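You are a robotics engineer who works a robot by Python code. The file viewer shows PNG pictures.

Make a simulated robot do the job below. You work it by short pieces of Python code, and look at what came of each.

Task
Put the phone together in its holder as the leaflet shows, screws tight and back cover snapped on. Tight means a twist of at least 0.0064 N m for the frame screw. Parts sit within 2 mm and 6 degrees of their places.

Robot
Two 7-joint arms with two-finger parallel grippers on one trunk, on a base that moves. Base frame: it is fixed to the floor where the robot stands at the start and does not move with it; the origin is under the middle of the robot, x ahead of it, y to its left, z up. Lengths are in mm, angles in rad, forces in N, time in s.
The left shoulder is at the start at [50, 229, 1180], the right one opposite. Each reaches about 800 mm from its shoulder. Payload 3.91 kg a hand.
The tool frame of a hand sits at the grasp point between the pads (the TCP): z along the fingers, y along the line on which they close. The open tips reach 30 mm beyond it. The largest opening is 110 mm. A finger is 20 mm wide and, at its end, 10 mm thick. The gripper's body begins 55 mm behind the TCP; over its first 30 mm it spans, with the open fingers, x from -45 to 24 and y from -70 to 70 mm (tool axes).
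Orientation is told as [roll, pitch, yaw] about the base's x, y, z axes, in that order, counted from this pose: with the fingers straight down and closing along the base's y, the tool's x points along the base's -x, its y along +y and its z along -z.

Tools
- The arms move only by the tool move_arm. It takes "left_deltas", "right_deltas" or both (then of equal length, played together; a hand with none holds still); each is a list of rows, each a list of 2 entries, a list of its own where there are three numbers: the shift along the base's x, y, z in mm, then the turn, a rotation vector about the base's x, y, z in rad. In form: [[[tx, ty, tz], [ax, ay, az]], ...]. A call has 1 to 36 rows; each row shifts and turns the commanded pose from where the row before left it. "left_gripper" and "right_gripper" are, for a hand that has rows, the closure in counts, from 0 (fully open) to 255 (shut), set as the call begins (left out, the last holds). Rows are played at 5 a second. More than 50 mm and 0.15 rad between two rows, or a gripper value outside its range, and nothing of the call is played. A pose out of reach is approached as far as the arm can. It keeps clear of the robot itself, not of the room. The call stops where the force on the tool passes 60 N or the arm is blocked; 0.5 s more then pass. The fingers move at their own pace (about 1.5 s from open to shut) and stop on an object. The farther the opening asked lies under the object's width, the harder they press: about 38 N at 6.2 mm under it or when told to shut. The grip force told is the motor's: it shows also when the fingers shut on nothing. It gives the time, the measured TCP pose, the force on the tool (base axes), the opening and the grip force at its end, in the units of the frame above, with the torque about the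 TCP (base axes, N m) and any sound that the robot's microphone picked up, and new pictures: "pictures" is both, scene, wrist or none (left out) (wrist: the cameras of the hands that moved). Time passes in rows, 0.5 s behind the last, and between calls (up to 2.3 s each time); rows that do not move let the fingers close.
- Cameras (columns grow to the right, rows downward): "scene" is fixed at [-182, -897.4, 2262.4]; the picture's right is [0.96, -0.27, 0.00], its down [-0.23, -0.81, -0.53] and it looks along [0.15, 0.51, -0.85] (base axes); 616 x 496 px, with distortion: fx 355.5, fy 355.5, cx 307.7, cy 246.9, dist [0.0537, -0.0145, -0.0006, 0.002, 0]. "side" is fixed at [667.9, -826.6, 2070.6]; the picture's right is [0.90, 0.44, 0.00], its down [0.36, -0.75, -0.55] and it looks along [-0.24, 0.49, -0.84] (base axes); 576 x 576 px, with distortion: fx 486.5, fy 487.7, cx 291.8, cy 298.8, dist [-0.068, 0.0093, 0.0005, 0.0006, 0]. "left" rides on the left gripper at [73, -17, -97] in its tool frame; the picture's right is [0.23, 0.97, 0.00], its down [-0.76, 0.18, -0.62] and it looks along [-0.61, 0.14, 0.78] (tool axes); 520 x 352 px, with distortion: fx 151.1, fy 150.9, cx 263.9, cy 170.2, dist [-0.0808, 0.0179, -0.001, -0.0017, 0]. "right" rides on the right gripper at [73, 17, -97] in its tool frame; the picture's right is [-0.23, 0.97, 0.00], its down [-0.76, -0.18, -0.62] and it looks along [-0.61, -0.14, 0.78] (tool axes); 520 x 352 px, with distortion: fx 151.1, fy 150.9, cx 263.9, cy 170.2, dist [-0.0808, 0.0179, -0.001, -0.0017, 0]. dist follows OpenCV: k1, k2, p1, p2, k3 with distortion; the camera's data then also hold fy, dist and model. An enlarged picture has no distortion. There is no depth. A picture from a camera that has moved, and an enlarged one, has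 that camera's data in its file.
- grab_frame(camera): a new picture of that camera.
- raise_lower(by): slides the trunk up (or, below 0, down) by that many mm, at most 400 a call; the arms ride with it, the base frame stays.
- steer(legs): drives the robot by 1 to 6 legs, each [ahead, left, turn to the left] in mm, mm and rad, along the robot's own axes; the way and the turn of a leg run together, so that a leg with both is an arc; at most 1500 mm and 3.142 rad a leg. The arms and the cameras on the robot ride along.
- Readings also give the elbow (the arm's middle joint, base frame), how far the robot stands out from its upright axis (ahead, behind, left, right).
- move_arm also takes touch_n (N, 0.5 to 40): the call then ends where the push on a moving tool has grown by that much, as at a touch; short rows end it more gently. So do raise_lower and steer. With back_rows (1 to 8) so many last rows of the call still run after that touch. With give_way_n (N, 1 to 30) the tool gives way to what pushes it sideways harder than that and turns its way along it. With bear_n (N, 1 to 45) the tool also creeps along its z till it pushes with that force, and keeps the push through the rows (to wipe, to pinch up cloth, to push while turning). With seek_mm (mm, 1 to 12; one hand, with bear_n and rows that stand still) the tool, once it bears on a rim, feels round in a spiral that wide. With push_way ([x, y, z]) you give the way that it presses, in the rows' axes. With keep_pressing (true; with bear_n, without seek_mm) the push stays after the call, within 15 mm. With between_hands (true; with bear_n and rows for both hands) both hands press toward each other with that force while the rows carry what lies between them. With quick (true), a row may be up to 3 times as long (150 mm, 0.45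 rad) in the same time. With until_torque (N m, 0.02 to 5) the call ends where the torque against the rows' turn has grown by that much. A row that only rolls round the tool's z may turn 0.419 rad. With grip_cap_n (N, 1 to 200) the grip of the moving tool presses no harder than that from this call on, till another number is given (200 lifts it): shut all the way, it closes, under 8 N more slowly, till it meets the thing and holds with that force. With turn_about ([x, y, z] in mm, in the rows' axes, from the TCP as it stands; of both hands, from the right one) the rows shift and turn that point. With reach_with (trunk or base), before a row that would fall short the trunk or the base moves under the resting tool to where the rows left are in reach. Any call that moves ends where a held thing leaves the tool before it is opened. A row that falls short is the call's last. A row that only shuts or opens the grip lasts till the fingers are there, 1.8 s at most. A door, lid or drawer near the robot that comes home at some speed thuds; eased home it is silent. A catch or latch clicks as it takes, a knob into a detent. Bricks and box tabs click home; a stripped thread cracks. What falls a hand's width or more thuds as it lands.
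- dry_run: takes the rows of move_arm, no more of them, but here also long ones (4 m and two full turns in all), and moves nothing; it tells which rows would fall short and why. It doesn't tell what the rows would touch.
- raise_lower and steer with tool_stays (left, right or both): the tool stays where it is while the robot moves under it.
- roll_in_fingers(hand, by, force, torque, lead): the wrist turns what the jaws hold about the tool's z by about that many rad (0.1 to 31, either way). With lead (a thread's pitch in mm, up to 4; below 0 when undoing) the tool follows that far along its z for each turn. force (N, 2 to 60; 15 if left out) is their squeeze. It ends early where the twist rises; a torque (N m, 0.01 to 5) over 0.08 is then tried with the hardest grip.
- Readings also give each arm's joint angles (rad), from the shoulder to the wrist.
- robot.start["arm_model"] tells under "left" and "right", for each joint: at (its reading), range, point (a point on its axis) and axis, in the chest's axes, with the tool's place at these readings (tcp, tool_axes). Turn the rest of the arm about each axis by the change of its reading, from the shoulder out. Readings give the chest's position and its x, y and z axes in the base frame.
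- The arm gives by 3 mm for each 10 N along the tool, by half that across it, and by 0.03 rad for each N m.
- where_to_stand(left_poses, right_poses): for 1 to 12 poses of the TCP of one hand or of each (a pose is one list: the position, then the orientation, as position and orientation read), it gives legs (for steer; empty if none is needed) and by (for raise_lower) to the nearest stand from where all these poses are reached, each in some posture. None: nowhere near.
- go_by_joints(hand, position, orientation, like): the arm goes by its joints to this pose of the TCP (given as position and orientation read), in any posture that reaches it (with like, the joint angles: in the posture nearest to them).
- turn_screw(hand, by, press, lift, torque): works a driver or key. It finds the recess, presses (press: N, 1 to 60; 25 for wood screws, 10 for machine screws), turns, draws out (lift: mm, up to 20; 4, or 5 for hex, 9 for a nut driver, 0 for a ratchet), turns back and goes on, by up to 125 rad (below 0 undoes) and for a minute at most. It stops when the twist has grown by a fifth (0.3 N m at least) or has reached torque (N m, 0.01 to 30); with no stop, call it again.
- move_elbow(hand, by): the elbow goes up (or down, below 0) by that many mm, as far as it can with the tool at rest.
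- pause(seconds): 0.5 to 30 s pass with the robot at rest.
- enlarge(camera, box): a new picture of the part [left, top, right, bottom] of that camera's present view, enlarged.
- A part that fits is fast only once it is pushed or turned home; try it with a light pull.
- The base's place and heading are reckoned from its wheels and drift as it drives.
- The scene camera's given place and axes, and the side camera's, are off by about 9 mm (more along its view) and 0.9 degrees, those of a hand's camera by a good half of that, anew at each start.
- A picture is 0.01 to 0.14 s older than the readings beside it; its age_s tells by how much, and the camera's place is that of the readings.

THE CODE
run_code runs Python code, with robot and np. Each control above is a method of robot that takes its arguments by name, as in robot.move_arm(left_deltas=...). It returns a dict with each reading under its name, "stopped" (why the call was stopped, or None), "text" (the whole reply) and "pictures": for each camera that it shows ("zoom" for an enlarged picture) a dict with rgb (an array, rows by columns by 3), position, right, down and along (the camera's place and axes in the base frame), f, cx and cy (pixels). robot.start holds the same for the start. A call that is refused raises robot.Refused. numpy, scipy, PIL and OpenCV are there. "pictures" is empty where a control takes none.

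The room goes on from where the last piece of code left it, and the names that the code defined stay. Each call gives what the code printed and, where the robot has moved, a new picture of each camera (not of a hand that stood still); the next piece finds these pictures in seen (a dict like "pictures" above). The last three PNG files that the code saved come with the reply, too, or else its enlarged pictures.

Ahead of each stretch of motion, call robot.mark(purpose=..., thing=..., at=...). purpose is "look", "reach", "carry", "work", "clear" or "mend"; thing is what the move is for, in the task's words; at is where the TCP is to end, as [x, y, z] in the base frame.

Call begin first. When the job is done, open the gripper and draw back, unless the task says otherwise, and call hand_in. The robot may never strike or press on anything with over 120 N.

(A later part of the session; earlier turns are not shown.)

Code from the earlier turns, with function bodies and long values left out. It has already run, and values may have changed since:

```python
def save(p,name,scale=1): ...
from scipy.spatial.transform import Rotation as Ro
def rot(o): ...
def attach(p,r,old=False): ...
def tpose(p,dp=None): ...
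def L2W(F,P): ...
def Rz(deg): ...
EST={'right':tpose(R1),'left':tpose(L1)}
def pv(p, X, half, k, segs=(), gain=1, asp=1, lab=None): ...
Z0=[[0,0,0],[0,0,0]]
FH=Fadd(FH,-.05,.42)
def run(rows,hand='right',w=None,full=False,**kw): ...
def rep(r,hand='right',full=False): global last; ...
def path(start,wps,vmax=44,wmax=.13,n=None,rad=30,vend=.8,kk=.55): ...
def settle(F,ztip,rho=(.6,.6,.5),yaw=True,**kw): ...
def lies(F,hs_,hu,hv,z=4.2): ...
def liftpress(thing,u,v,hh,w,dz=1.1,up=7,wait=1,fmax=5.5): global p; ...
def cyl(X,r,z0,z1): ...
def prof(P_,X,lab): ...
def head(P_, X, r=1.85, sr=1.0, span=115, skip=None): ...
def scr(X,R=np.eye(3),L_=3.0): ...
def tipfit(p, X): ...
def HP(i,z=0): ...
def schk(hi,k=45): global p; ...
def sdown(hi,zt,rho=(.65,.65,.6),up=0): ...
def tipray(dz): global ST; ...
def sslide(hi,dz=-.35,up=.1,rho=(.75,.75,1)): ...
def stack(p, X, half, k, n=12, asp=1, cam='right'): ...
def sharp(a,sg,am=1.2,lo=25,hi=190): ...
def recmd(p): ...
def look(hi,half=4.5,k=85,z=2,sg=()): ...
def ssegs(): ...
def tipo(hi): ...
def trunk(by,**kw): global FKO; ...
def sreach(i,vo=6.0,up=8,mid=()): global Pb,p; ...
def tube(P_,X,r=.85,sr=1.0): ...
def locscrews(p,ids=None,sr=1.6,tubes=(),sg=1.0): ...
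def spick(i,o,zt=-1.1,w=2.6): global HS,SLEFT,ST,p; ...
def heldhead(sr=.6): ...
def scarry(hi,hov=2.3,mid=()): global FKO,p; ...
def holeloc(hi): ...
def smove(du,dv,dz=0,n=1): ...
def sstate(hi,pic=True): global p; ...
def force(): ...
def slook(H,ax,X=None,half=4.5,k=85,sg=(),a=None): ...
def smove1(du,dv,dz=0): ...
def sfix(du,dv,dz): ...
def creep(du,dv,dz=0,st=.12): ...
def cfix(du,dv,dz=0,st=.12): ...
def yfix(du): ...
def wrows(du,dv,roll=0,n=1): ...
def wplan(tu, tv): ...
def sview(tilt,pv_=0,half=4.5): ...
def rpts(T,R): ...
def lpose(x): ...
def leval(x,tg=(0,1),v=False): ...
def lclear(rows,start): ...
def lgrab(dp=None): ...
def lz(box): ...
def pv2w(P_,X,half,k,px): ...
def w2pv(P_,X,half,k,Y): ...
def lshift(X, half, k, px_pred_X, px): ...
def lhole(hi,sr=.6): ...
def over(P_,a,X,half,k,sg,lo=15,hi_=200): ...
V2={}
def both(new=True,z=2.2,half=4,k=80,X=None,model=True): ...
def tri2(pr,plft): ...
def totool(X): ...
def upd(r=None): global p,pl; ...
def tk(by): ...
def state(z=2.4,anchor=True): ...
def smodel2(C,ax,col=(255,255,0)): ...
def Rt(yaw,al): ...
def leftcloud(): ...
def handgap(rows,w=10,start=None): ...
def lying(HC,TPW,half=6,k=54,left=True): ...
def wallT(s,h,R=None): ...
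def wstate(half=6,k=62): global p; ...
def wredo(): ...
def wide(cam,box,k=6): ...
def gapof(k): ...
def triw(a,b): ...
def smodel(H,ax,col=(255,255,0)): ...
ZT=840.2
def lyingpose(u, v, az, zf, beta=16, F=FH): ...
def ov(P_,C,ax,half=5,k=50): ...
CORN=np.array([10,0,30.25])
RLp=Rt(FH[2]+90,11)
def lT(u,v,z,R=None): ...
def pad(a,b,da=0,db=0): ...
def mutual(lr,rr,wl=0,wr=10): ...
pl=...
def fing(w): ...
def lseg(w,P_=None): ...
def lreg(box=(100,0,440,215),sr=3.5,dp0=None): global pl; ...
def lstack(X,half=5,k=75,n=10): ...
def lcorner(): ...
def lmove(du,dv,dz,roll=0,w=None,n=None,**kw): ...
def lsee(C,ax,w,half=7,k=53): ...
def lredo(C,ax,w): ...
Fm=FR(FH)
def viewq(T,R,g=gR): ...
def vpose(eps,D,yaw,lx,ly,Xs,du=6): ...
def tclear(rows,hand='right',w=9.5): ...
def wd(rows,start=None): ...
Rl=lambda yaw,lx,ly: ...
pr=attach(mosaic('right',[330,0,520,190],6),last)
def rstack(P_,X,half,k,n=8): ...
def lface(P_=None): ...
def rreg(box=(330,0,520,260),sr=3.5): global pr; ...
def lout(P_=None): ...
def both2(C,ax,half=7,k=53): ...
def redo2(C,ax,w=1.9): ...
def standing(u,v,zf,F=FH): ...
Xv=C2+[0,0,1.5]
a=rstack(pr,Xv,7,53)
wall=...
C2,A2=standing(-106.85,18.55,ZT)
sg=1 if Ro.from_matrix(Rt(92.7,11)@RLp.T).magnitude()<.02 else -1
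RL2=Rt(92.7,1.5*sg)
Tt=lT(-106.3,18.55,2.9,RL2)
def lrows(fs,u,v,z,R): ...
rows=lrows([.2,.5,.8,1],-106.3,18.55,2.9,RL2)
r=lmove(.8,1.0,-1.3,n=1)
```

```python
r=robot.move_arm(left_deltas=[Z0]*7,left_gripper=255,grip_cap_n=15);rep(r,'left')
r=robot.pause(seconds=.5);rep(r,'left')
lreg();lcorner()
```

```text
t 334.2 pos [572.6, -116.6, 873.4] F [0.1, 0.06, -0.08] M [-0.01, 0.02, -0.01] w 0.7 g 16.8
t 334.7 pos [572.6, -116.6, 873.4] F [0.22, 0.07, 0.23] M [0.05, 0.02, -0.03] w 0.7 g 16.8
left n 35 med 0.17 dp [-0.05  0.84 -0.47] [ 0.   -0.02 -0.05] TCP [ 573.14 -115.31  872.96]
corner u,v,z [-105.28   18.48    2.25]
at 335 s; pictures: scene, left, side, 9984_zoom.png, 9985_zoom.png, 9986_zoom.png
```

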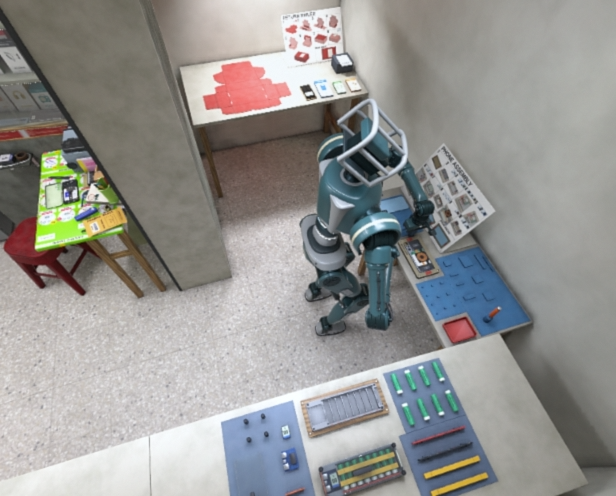

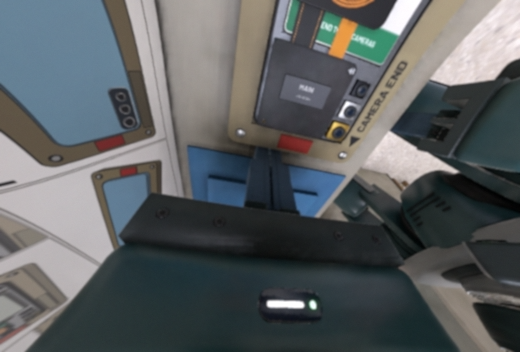

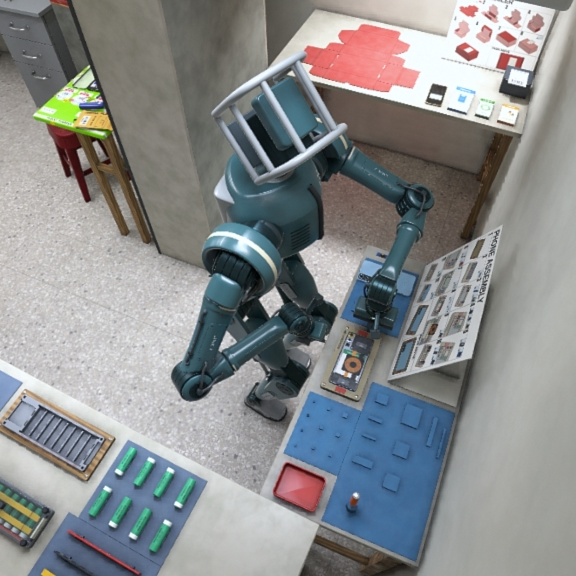

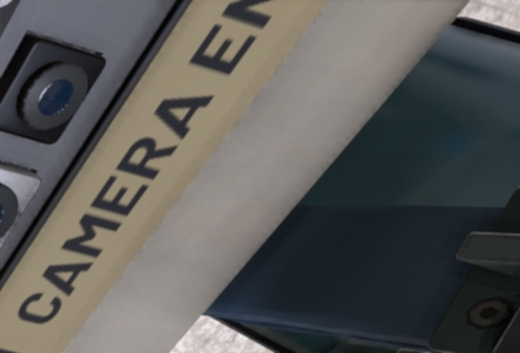

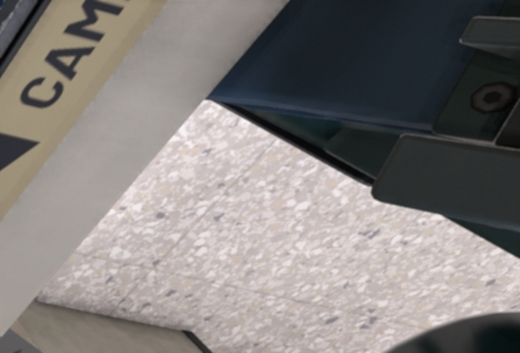

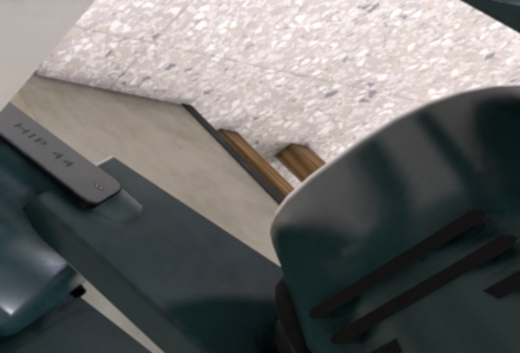

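```python
T_,R_=tpose(pl);HL=R_.T@(C2-T_);AL=R_.T@A2;print(HL,AL)
robot.mark(purpose='carry',thing='frame screw',at=(T_+Fm@[-4,0,20]).tolist())
EST['left']=tpose(pl)
r=run([[(Fm@np.array(d)).tolist(),[0,0,0]] for d in ([-.6,0,2],[-1.2,0,5],[-1.2,0,7],[-.7,0,4.5],[-.3,0,1.5])]+[Z0],hand='left')
lreg();T_,R_=tpose(pl);lsee(T_+R_@HL,R_@AL,.7)
rreg();save(pv(pr,C2+[0,0,6],22,22,(),1.4,.8),'b.png')
```

```text
[ 8.47 -0.07 31.87] [-0.03  0.   -1.  ]
t 336.0 pos [573.4, -112.5, 891.5] F [-0.1, 0.2, 0.2] M [0.0, 0.01, 0.02] w 0.7 g 16.9
left n 39 med 0.18 dp [ 0.31  1.45 -0.39] [ 0.    0.02 -0.05] TCP [ 573.36 -111.51  891.94]
left n 39 med 0.18 dp [ 0.31  1.45 -0.39] [-0.    0.02 -0.05] TCP [ 573.35 -111.51  891.94]
corner u,v,z [-109.07   18.86   21.23]
head in tool [ 8.47 -0.08 31.86] axis [-0.03  0.   -1.  ]
right n 21 med 0.28 dp [ 0.04 -0.17 -0.85] [ 0.17 -0.33  0.11] TCP [ 428.64 -172.53  798.77]
at 336 s; pictures: scene, left, side, a.png, b.png
```

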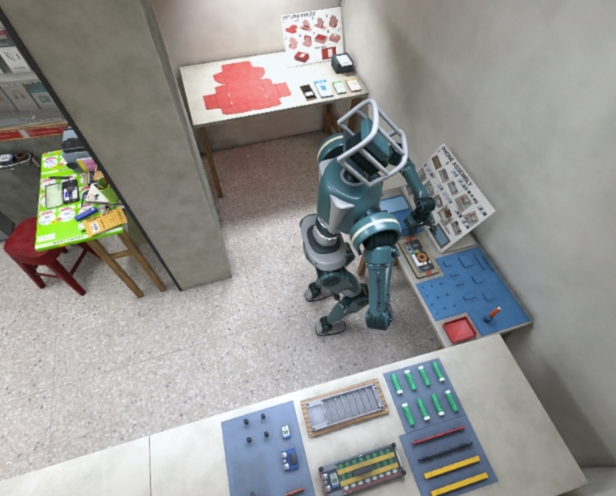

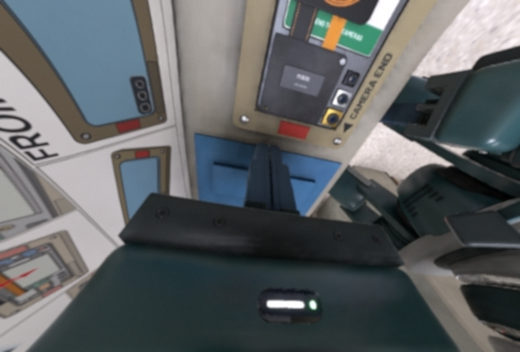

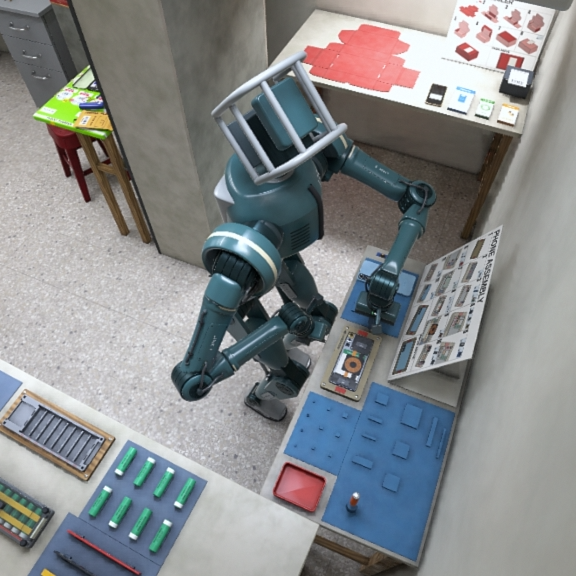

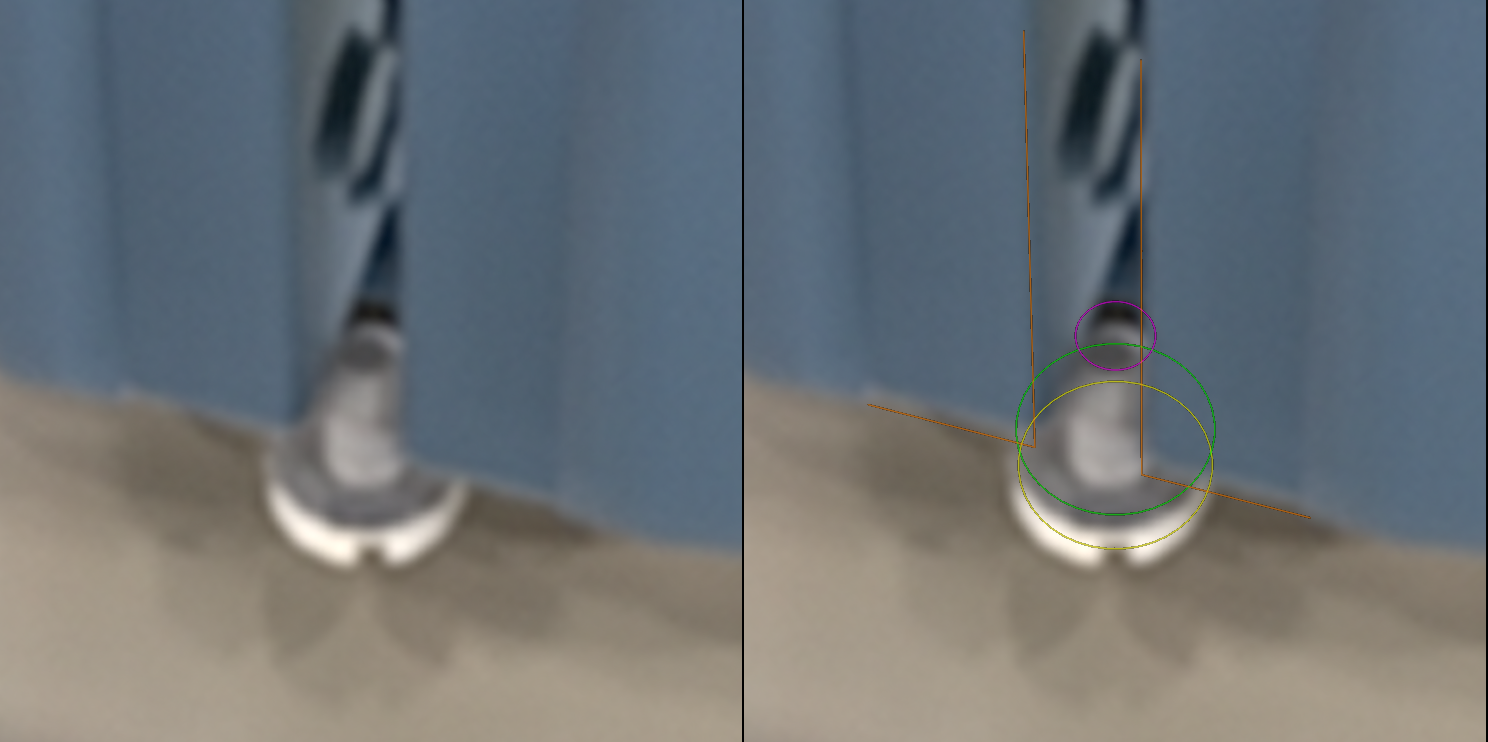

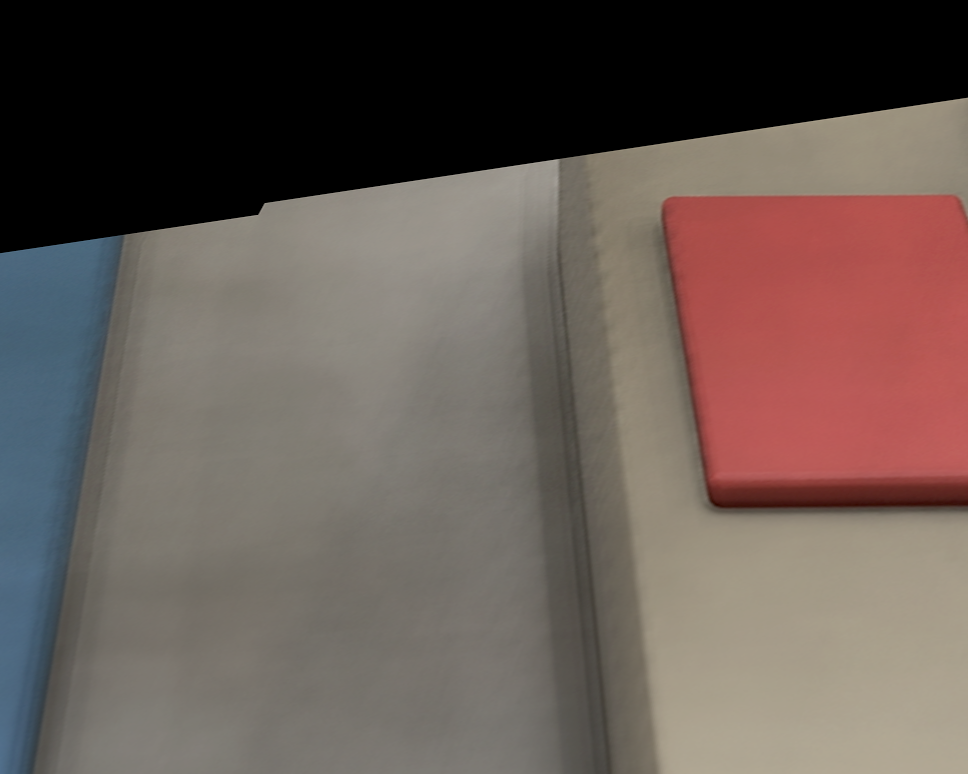

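```python
HL=np.array([8.7,0.03,31.87]);HR=np.array([7.5,.1,29.5])
vax=Fm[:,1];uax=Fm[:,0]
RLH=Ro.from_rotvec(-np.pi/2*vax).as_matrix()@Rz(92.7);RRH=Ro.from_rotvec(np.pi/2*vax).as_matrix()@Rz(-87.3)
print(Fm.T@RLH,Fm.T@RRH)
SH_=L2W(FH,[-140,0,936])[0];TLH=SH_-RLH@HL;TRH=SH_-RRH@HR;print(TLH,TRH)
EST['left']=tpose(pl);EST['right']=tpose(pr)
lr=path(EST['left'],[(EST['left'][0]+[0,8,22],None),(TLH,RLH)],rad=20)
Rmid=Ro.from_rotvec(np.radians(55)*vax).as_matrix()@Rl(-87.3,-8,0)
rr=path(EST['right'],[([424,-185,820],Rl(-87,4,21)),([428,-215,868],Rl(-87,-10,28)),([470,-200,915],Rmid),(TRH+14*uax+[-12,0,0],RRH),(TRH+12*uax,RRH)],rad=35)
n=max(len(lr),len(rr));lr=lr+[Z0]*(n-len(lr));rr=rr+[Z0]*(n-len(rr));print(n)
mutual(lr,rr);tclear(rr);wd(rr)
print(robot.dry_run(left_deltas=lr,right_deltas=rr)['text'])
```

```text
[[ 0.  0.  1.]
 [ 0. -1.  0.]
 [ 1.  0. -0.]] [[-0. -0. -1.]
 [-0.  1. -0.]
 [ 1.  0. -0.]]
[551.9  -58.84 927.3 ] [ 554.64 -120.15  928.5 ]
18
hands / left-table / left-holder
[[89. 84. 73. 60. 60. 83. 94. 99. 95. 78. 60. 39. 13. 12. 13. 13. 13. 13.]
 [27. 32. 34. 37. 40. 43. 46. 49. 52. 55. 59. 60. 52. 42. 35. 31. 30. 29.]
 [10. 14. 16. 20. 26. 32. 38. 41. 43. 46. 49. 53. 57. 62. 64. 65. 65. 65.]]
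table / holder
[[15. 19. 23. 24. 23. 22. 25. 33. 44. 53. 56. 50. 41. 32. 30. 30. 30. 30.]
 [29. 28. 25. 25. 29. 37. 35. 30. 29. 31. 33. 27. 19. 10.  8.  8.  8.  8.]]
wrist distance [245. 241. 239. 237. 247. 255. 266. 282. 299. 315. 333. 353. 376. 386. 388. 391. 393. 393.]
every row is in reach
at 336 s; pictures: scene, side
```

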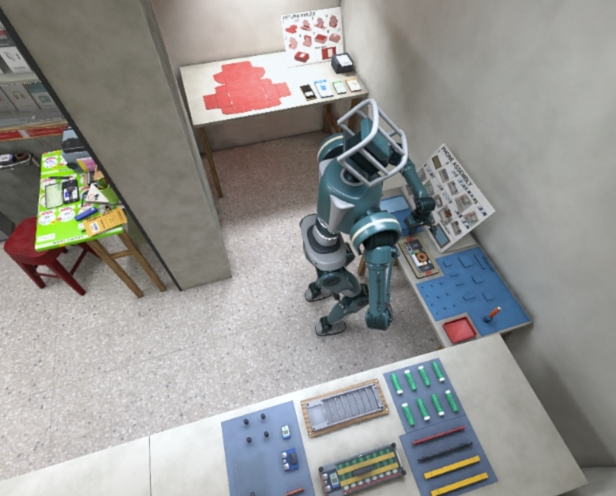

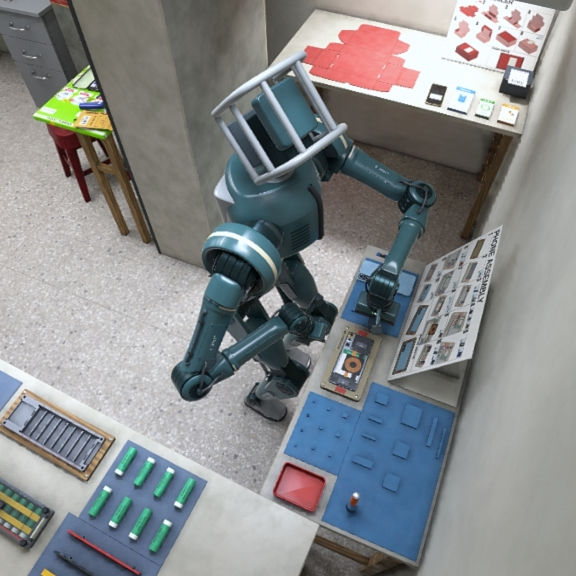

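```python
SH_=L2W(FH,[-140,0,945])[0];TLH=SH_-RLH@HL;TRH=SH_-RRH@HR
lr=path(EST['left'],[(EST['left'][0]+[0,8,22],None),(TLH,RLH)],rad=20)
rr=path(EST['right'],[([424,-185,820],Rl(-87,4,21)),([428,-215,868],Rl(-87,-10,28)),([470,-200,920],Rmid),(TRH+16*uax+[-12,0,0],RRH),(TRH+9*uax,RRH)],rad=35)
n=max(len(lr),len(rr));lr=lr+[Z0]*(n-len(lr));rr=rr+[Z0]*(n-len(rr));print(n)
mutual(lr,rr);tclear(rr)
ex=[[(-3*uax).tolist(),[0,0,0]]]*4
print(robot.dry_run(left_deltas=lr+[Z0]*4,right_deltas=rr+ex)['text'])
```

```text
18
hands / left-table / left-holder
[[89. 84. 73. 60. 60. 83. 95. 99. 95. 78. 61. 40. 14. 12. 12. 11. 10. 10.]
 [27. 32. 35. 38. 42. 46. 50. 53. 57. 61. 65. 67. 60. 50. 43. 40. 39. 38.]
 [10. 14. 16. 21. 28. 34. 41. 44. 47. 50. 54. 59. 64. 69. 71. 72. 72. 73.]]
table / holder
[[15. 19. 23. 24. 23. 23. 27. 37. 49. 59. 63. 58. 50. 41. 39. 39. 39. 39.]
 [29. 28. 25. 25. 29. 38. 35. 32. 33. 37. 40. 35. 27. 18. 17. 17. 17. 17.]]
every row is in reach
at 336 s; pictures: scene, side
```

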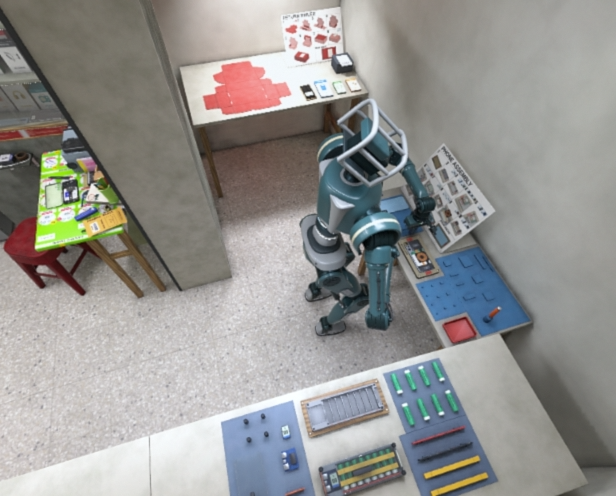

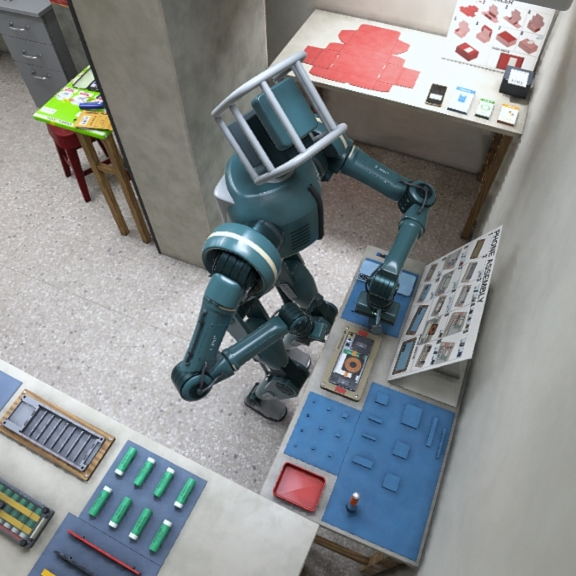

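```python
rr=path(EST['right'],[([424,-185,820],Rl(-87,4,21)),([428,-215,868],Rl(-87,-10,28)),([470,-205,920],Rmid),(TRH+34*uax+[-10,0,0],RRH),(TRH+9*uax,RRH)],rad=30)
lr=path(EST['left'],[(EST['left'][0]+[0,8,22],None),(TLH,RLH)],rad=20)
n=max(len(lr),len(rr));lr=lr+[Z0]*(n-len(lr));rr=rr+[Z0]*(n-len(rr));mutual(lr,rr)
t=robot.dry_run(left_deltas=lr,right_deltas=rr)['text'];print(t)
if 'every row' in t:
    robot.mark(purpose='carry',thing='frame screw',at=TLH.tolist())
    r=run(rr+[Z0],left_deltas=lr+[Z0]);print(r['left_position'],r['left_gripper_width'],r['left_grip_force'],r['left_elbow'],r['right_elbow'],r['chest position'])
    print(np.degrees(Ro.from_matrix(rot(r['left_orientation'])@RLH.T).as_rotvec()),np.degrees(Ro.from_matrix(rot(r['right_orientation'])@RRH.T).as_rotvec()))
```

```text
hands / left-table / left-holder
[[89. 84. 73. 60. 61. 85. 96. 99. 99. 85. 69. 51. 29. 23. 18. 13. 11. 10.]
 [27. 32. 35. 38. 42. 46. 50. 53. 57. 61. 65. 67. 60. 50. 43. 40. 39. 38.]
 [10. 14. 16. 21. 28. 34. 41. 44. 47. 50. 54. 59. 64. 69. 71. 72. 72. 73.]]
every row is in reach
t 340.5 pos [553.5, -128.8, 940.0] F [-0.5, -0.2, -0.8] M [-0.03, 0.03, 0.0] w 9.5 g 0.1
[553.0, -59.9, 938.7] 0.7 16.6 [349.3, 359.6, 953.6] [290.0, -447.6, 918.2] [216.7, -57.8, 1184.8]
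[ 0.06 -0.1   0.02] [-0.58  0.37 -0.23]
at 341 s; pictures: scene, right, left, side
```

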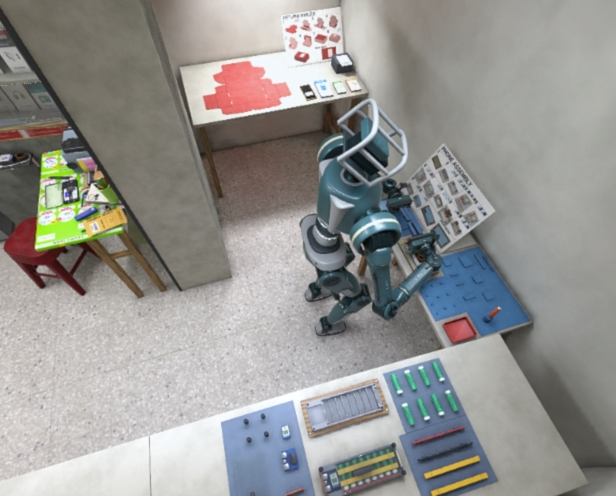

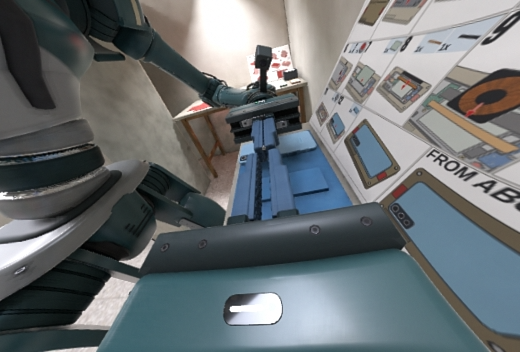

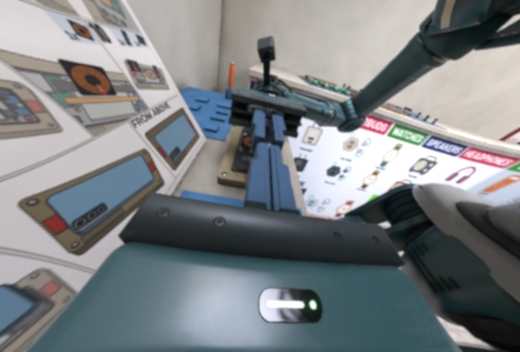

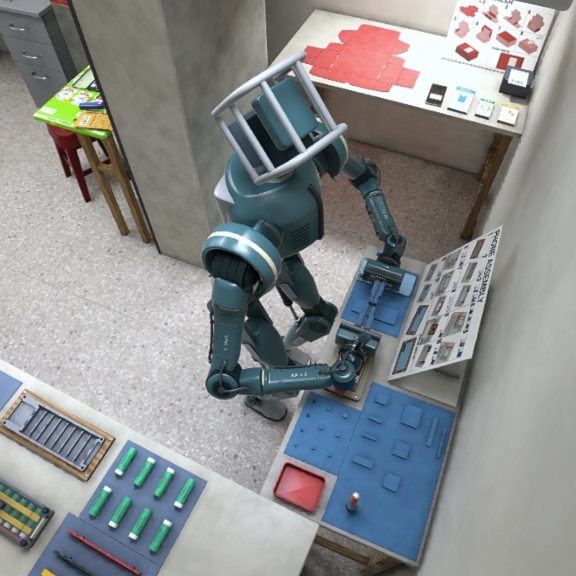

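```python
def hgrab(half=10,k=37,off=None):
    global pl,pr
    pl=attach(dict(robot.grab_frame(camera='left')['pictures']['left'],cam='left'),last);pr=attach(dict(robot.grab_frame(camera='right')['pictures']['right'],cam='right'),last)
    T_,R_=tpose(pl);C=T_+R_@HL;T2,R2=tpose(pr);X=(C+T2+R2@HR)/2
    V2.update(ra=rstack(pr,X,half,k,6),la=lstack(X,half,k,6),X=X,half=half,k=k,pl0=dict(pl),pr0=dict(pr))
def hshow(d=(0,0,0),wr=None,wl=.7):
    # d: error of the right hand's place relative to the left, in (u,v,z)
    wr=last['right_gripper_width'] if wr is None else wr;D=Fm@np.array(d,float);X,half,k=V2['X'],V2['half'],V2['k']
    T_,R_=tpose(V2['pl0']);C=T_+R_@HL;A=R_@AL;T2,R2=tpose(V2['pr0'])
    fl=lambda s:[(T_+s+f@R_.T,(255,128,0)) for f in fing(wl)];fr=lambda s:[(T2+s+f@R2.T,(0,255,255)) for f in fing(wr)]
    a=over(V2['pr0'],V2['ra'],X,half,k,smodel2(C-D,A)+fl(-D)+fr(0),12,200);b=over(V2['pl0'],V2['la'],X,half,k,smodel2(C,A)+fl(0)+fr(D),12,200)
    save(np.vstack([a,b]),'a.png');h=R2.T@(C-T2-D);print('head in right tool',h,'axis',R2.T@A);return h
hgrab();h=hshow()
```

```text
head in right tool [ 8.46  0.65 37.49] axis [-0.02 -0.01  1.  ]
at 341 s; pictures: a.png
```

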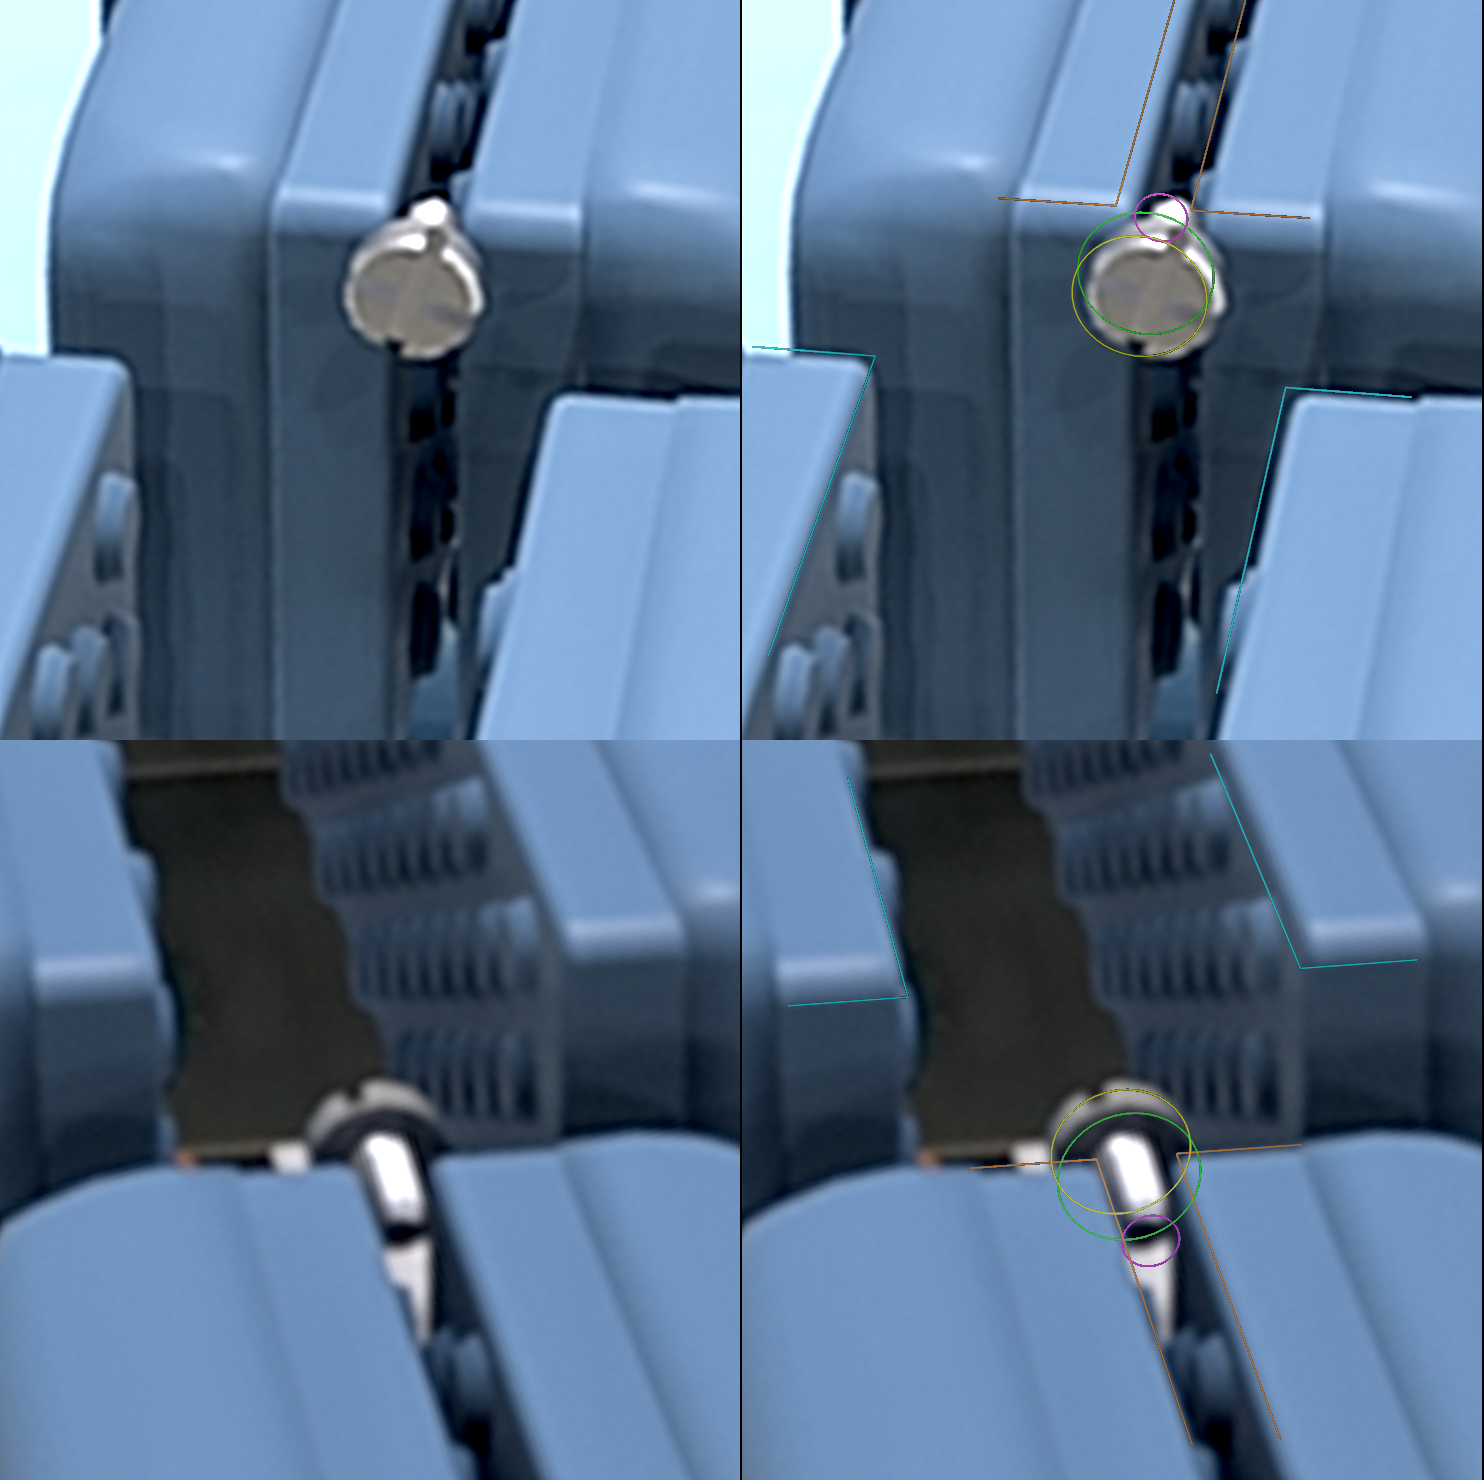

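```python
robot.mark(purpose='reach',thing='frame screw',at=TRH.tolist())
def rtool(d,fs=(1,),roll=0,w=None,**kw):
    EST['right']=(np.array(last['right_position']),rot(last['right_orientation']));R=EST['right'][1];D=R@np.array(d,float)
    return run([[(D*f).tolist(),(R[:,2]*roll*f).tolist()] for f in fs]+[Z0],w=w,**kw)
r=rtool([.85,.9,6.4],(.3,.45,.25))
hgrab(7,53);h=hshow()
```

```text
t 341.5 pos [555.1, -122.9, 938.8] F [-0.5, -0.1, -0.3] M [-0.03, -0.02, 0.02] w 9.5 g 0.0
head in right tool [ 9.12 -0.52 31.58] axis [-0.02 -0.    1.  ]
at 342 s; pictures: scene, right, left, side, a.png
```

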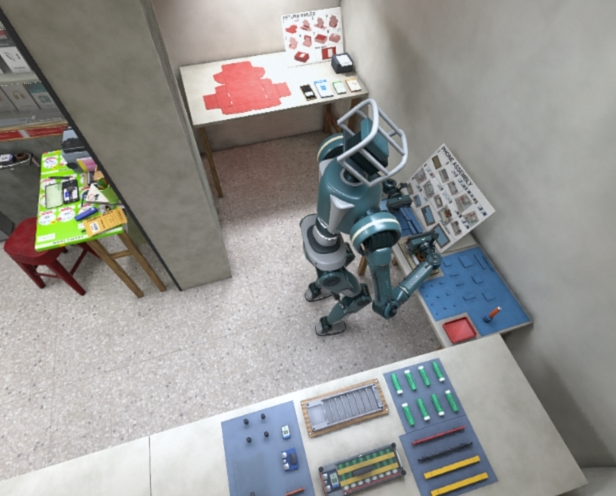

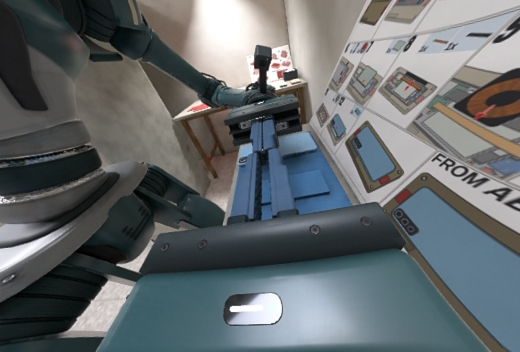

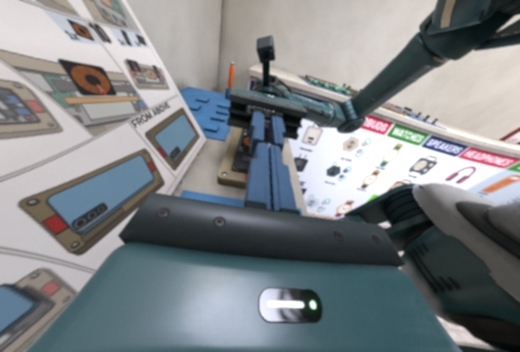

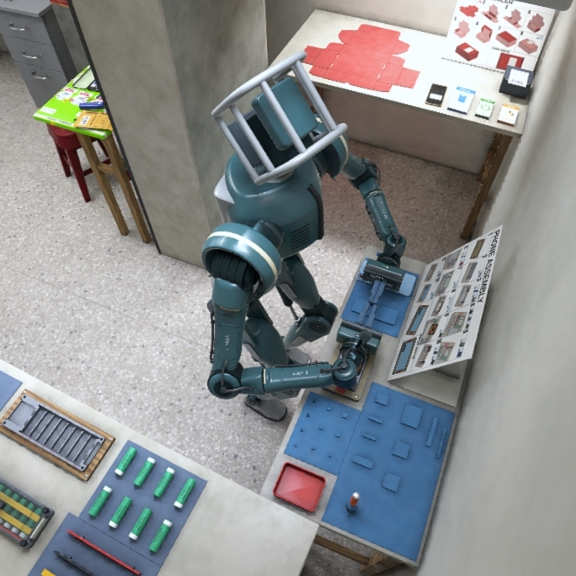

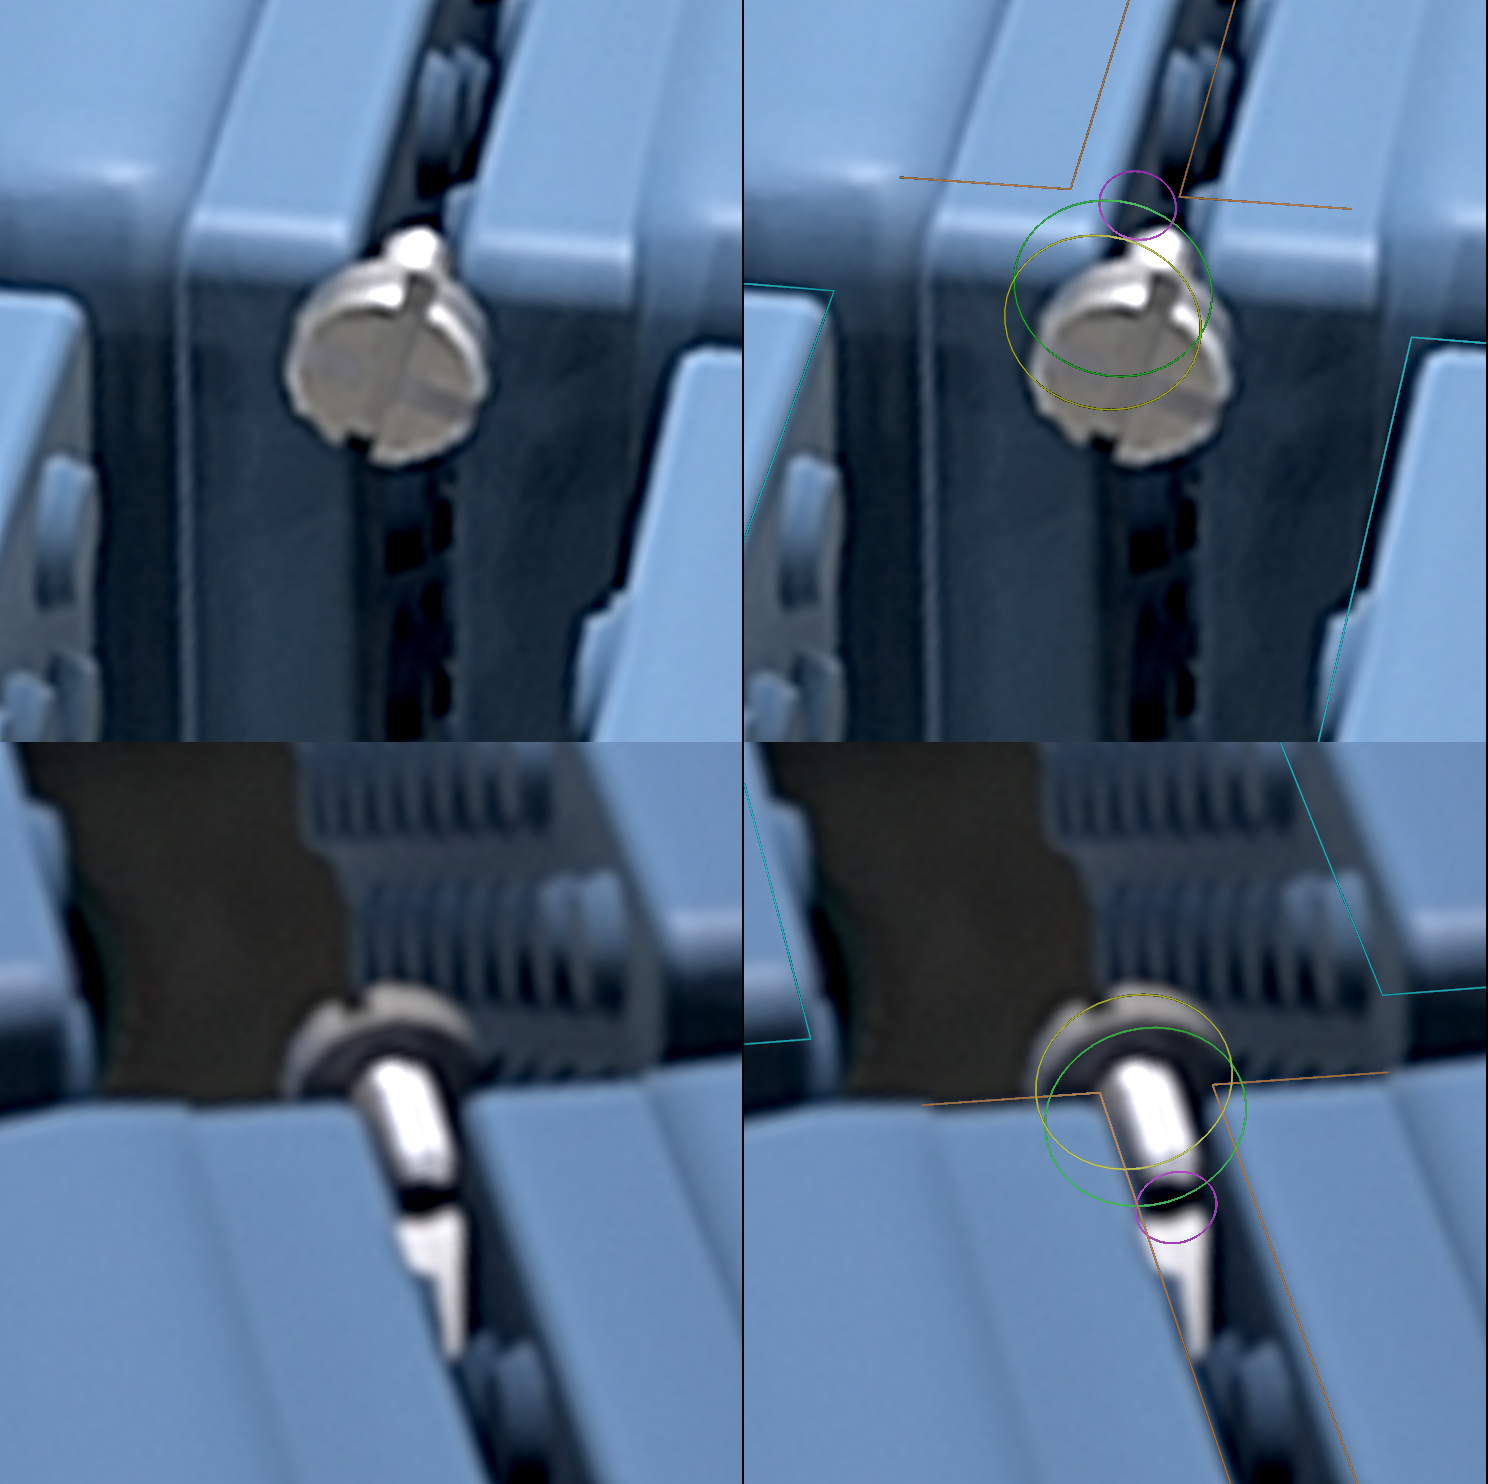

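```python
r=rtool([.7,-.05,1.6])
hgrab(7,53);h=hshow()
```

```text
t 342.0 pos [555.5, -119.9, 937.8] F [-0.3, -0.3, 0.6] M [0.0, 0.01, 0.0] w 9.5 g 0.0
head in right tool [ 9.78 -0.25 28.32] axis [-0.02 -0.    1.  ]
at 342 s; pictures: scene, side, a.png
```

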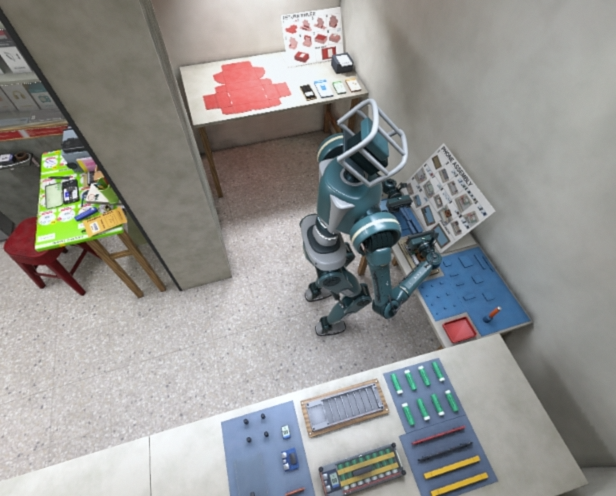

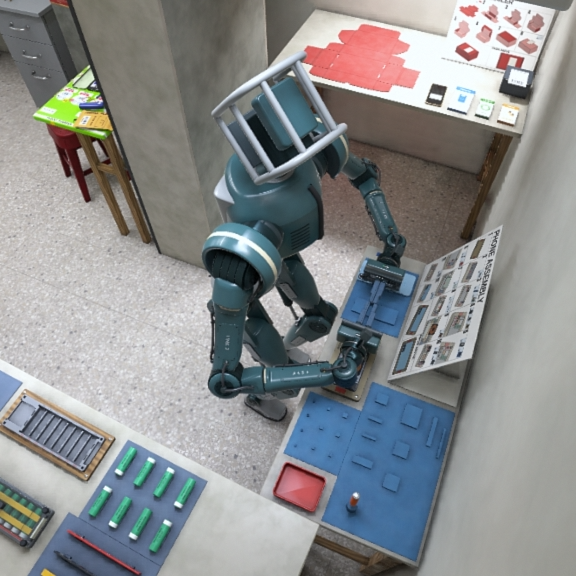

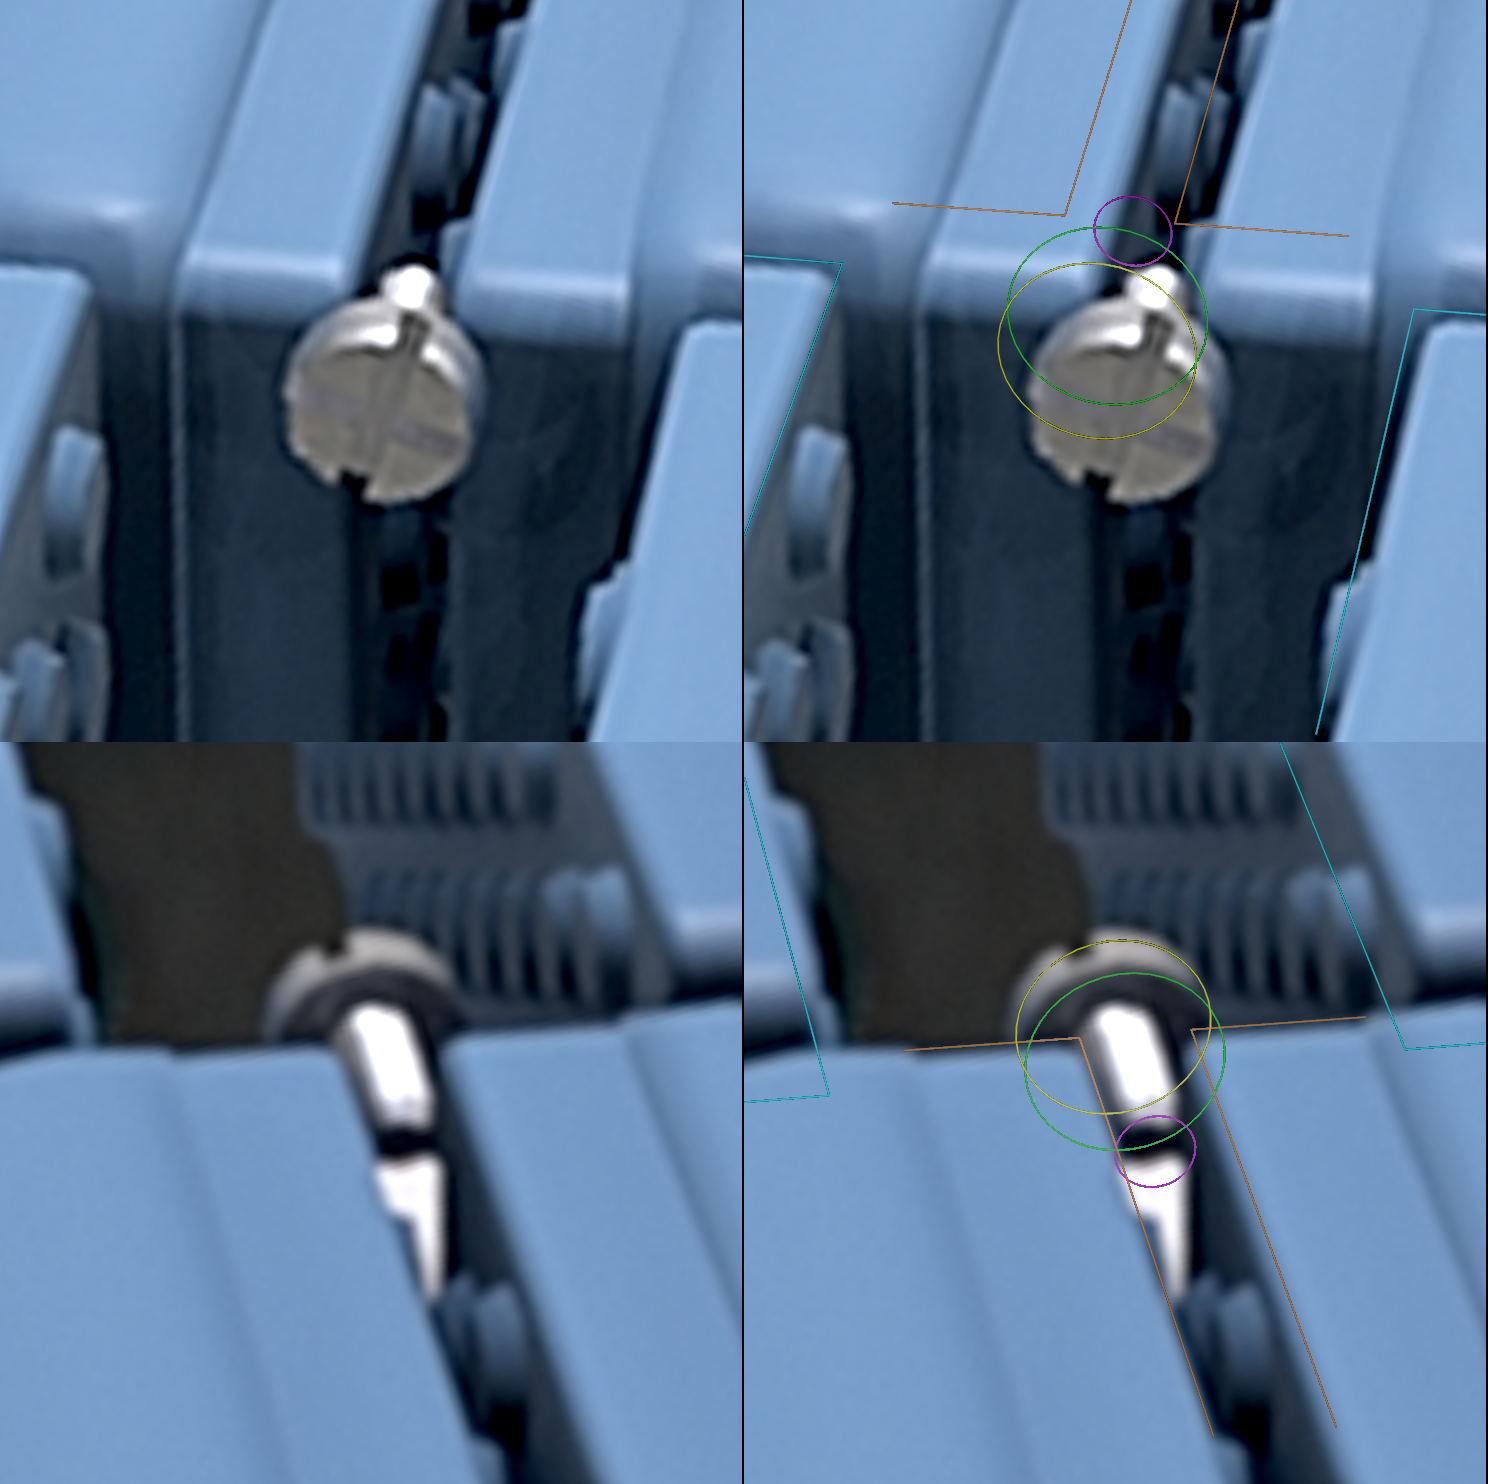

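```python
r=robot.move_arm(right_deltas=[Z0]*4,right_gripper=249);rep(r);print(r['left_gripper_width'],r['left_grip_force'],r.get('left_mean force',r['left_force']))
hgrab(7,53);h=hshow()
```

```text
t 343.3 pos [555.4, -119.8, 937.7] F [0.08, -0.05, 0.13] M [-0.01, 0.0, -0.01] w 3.8 g 1.2 STOP stopped in row 3 (right hand): the held thing left the tool; the commanded pose is now the measured one
    ['stopped in row 3 (right hand): the held thing left the tool; the commanded pose is now the measured one']
0.7 16.6 [-0.13, -0.08, 0.11]
head in right tool [10.   -0.29 28.2 ] axis [-0.02 -0.    1.  ]
at 343 s; pictures: scene, right, left, side, a.png
```

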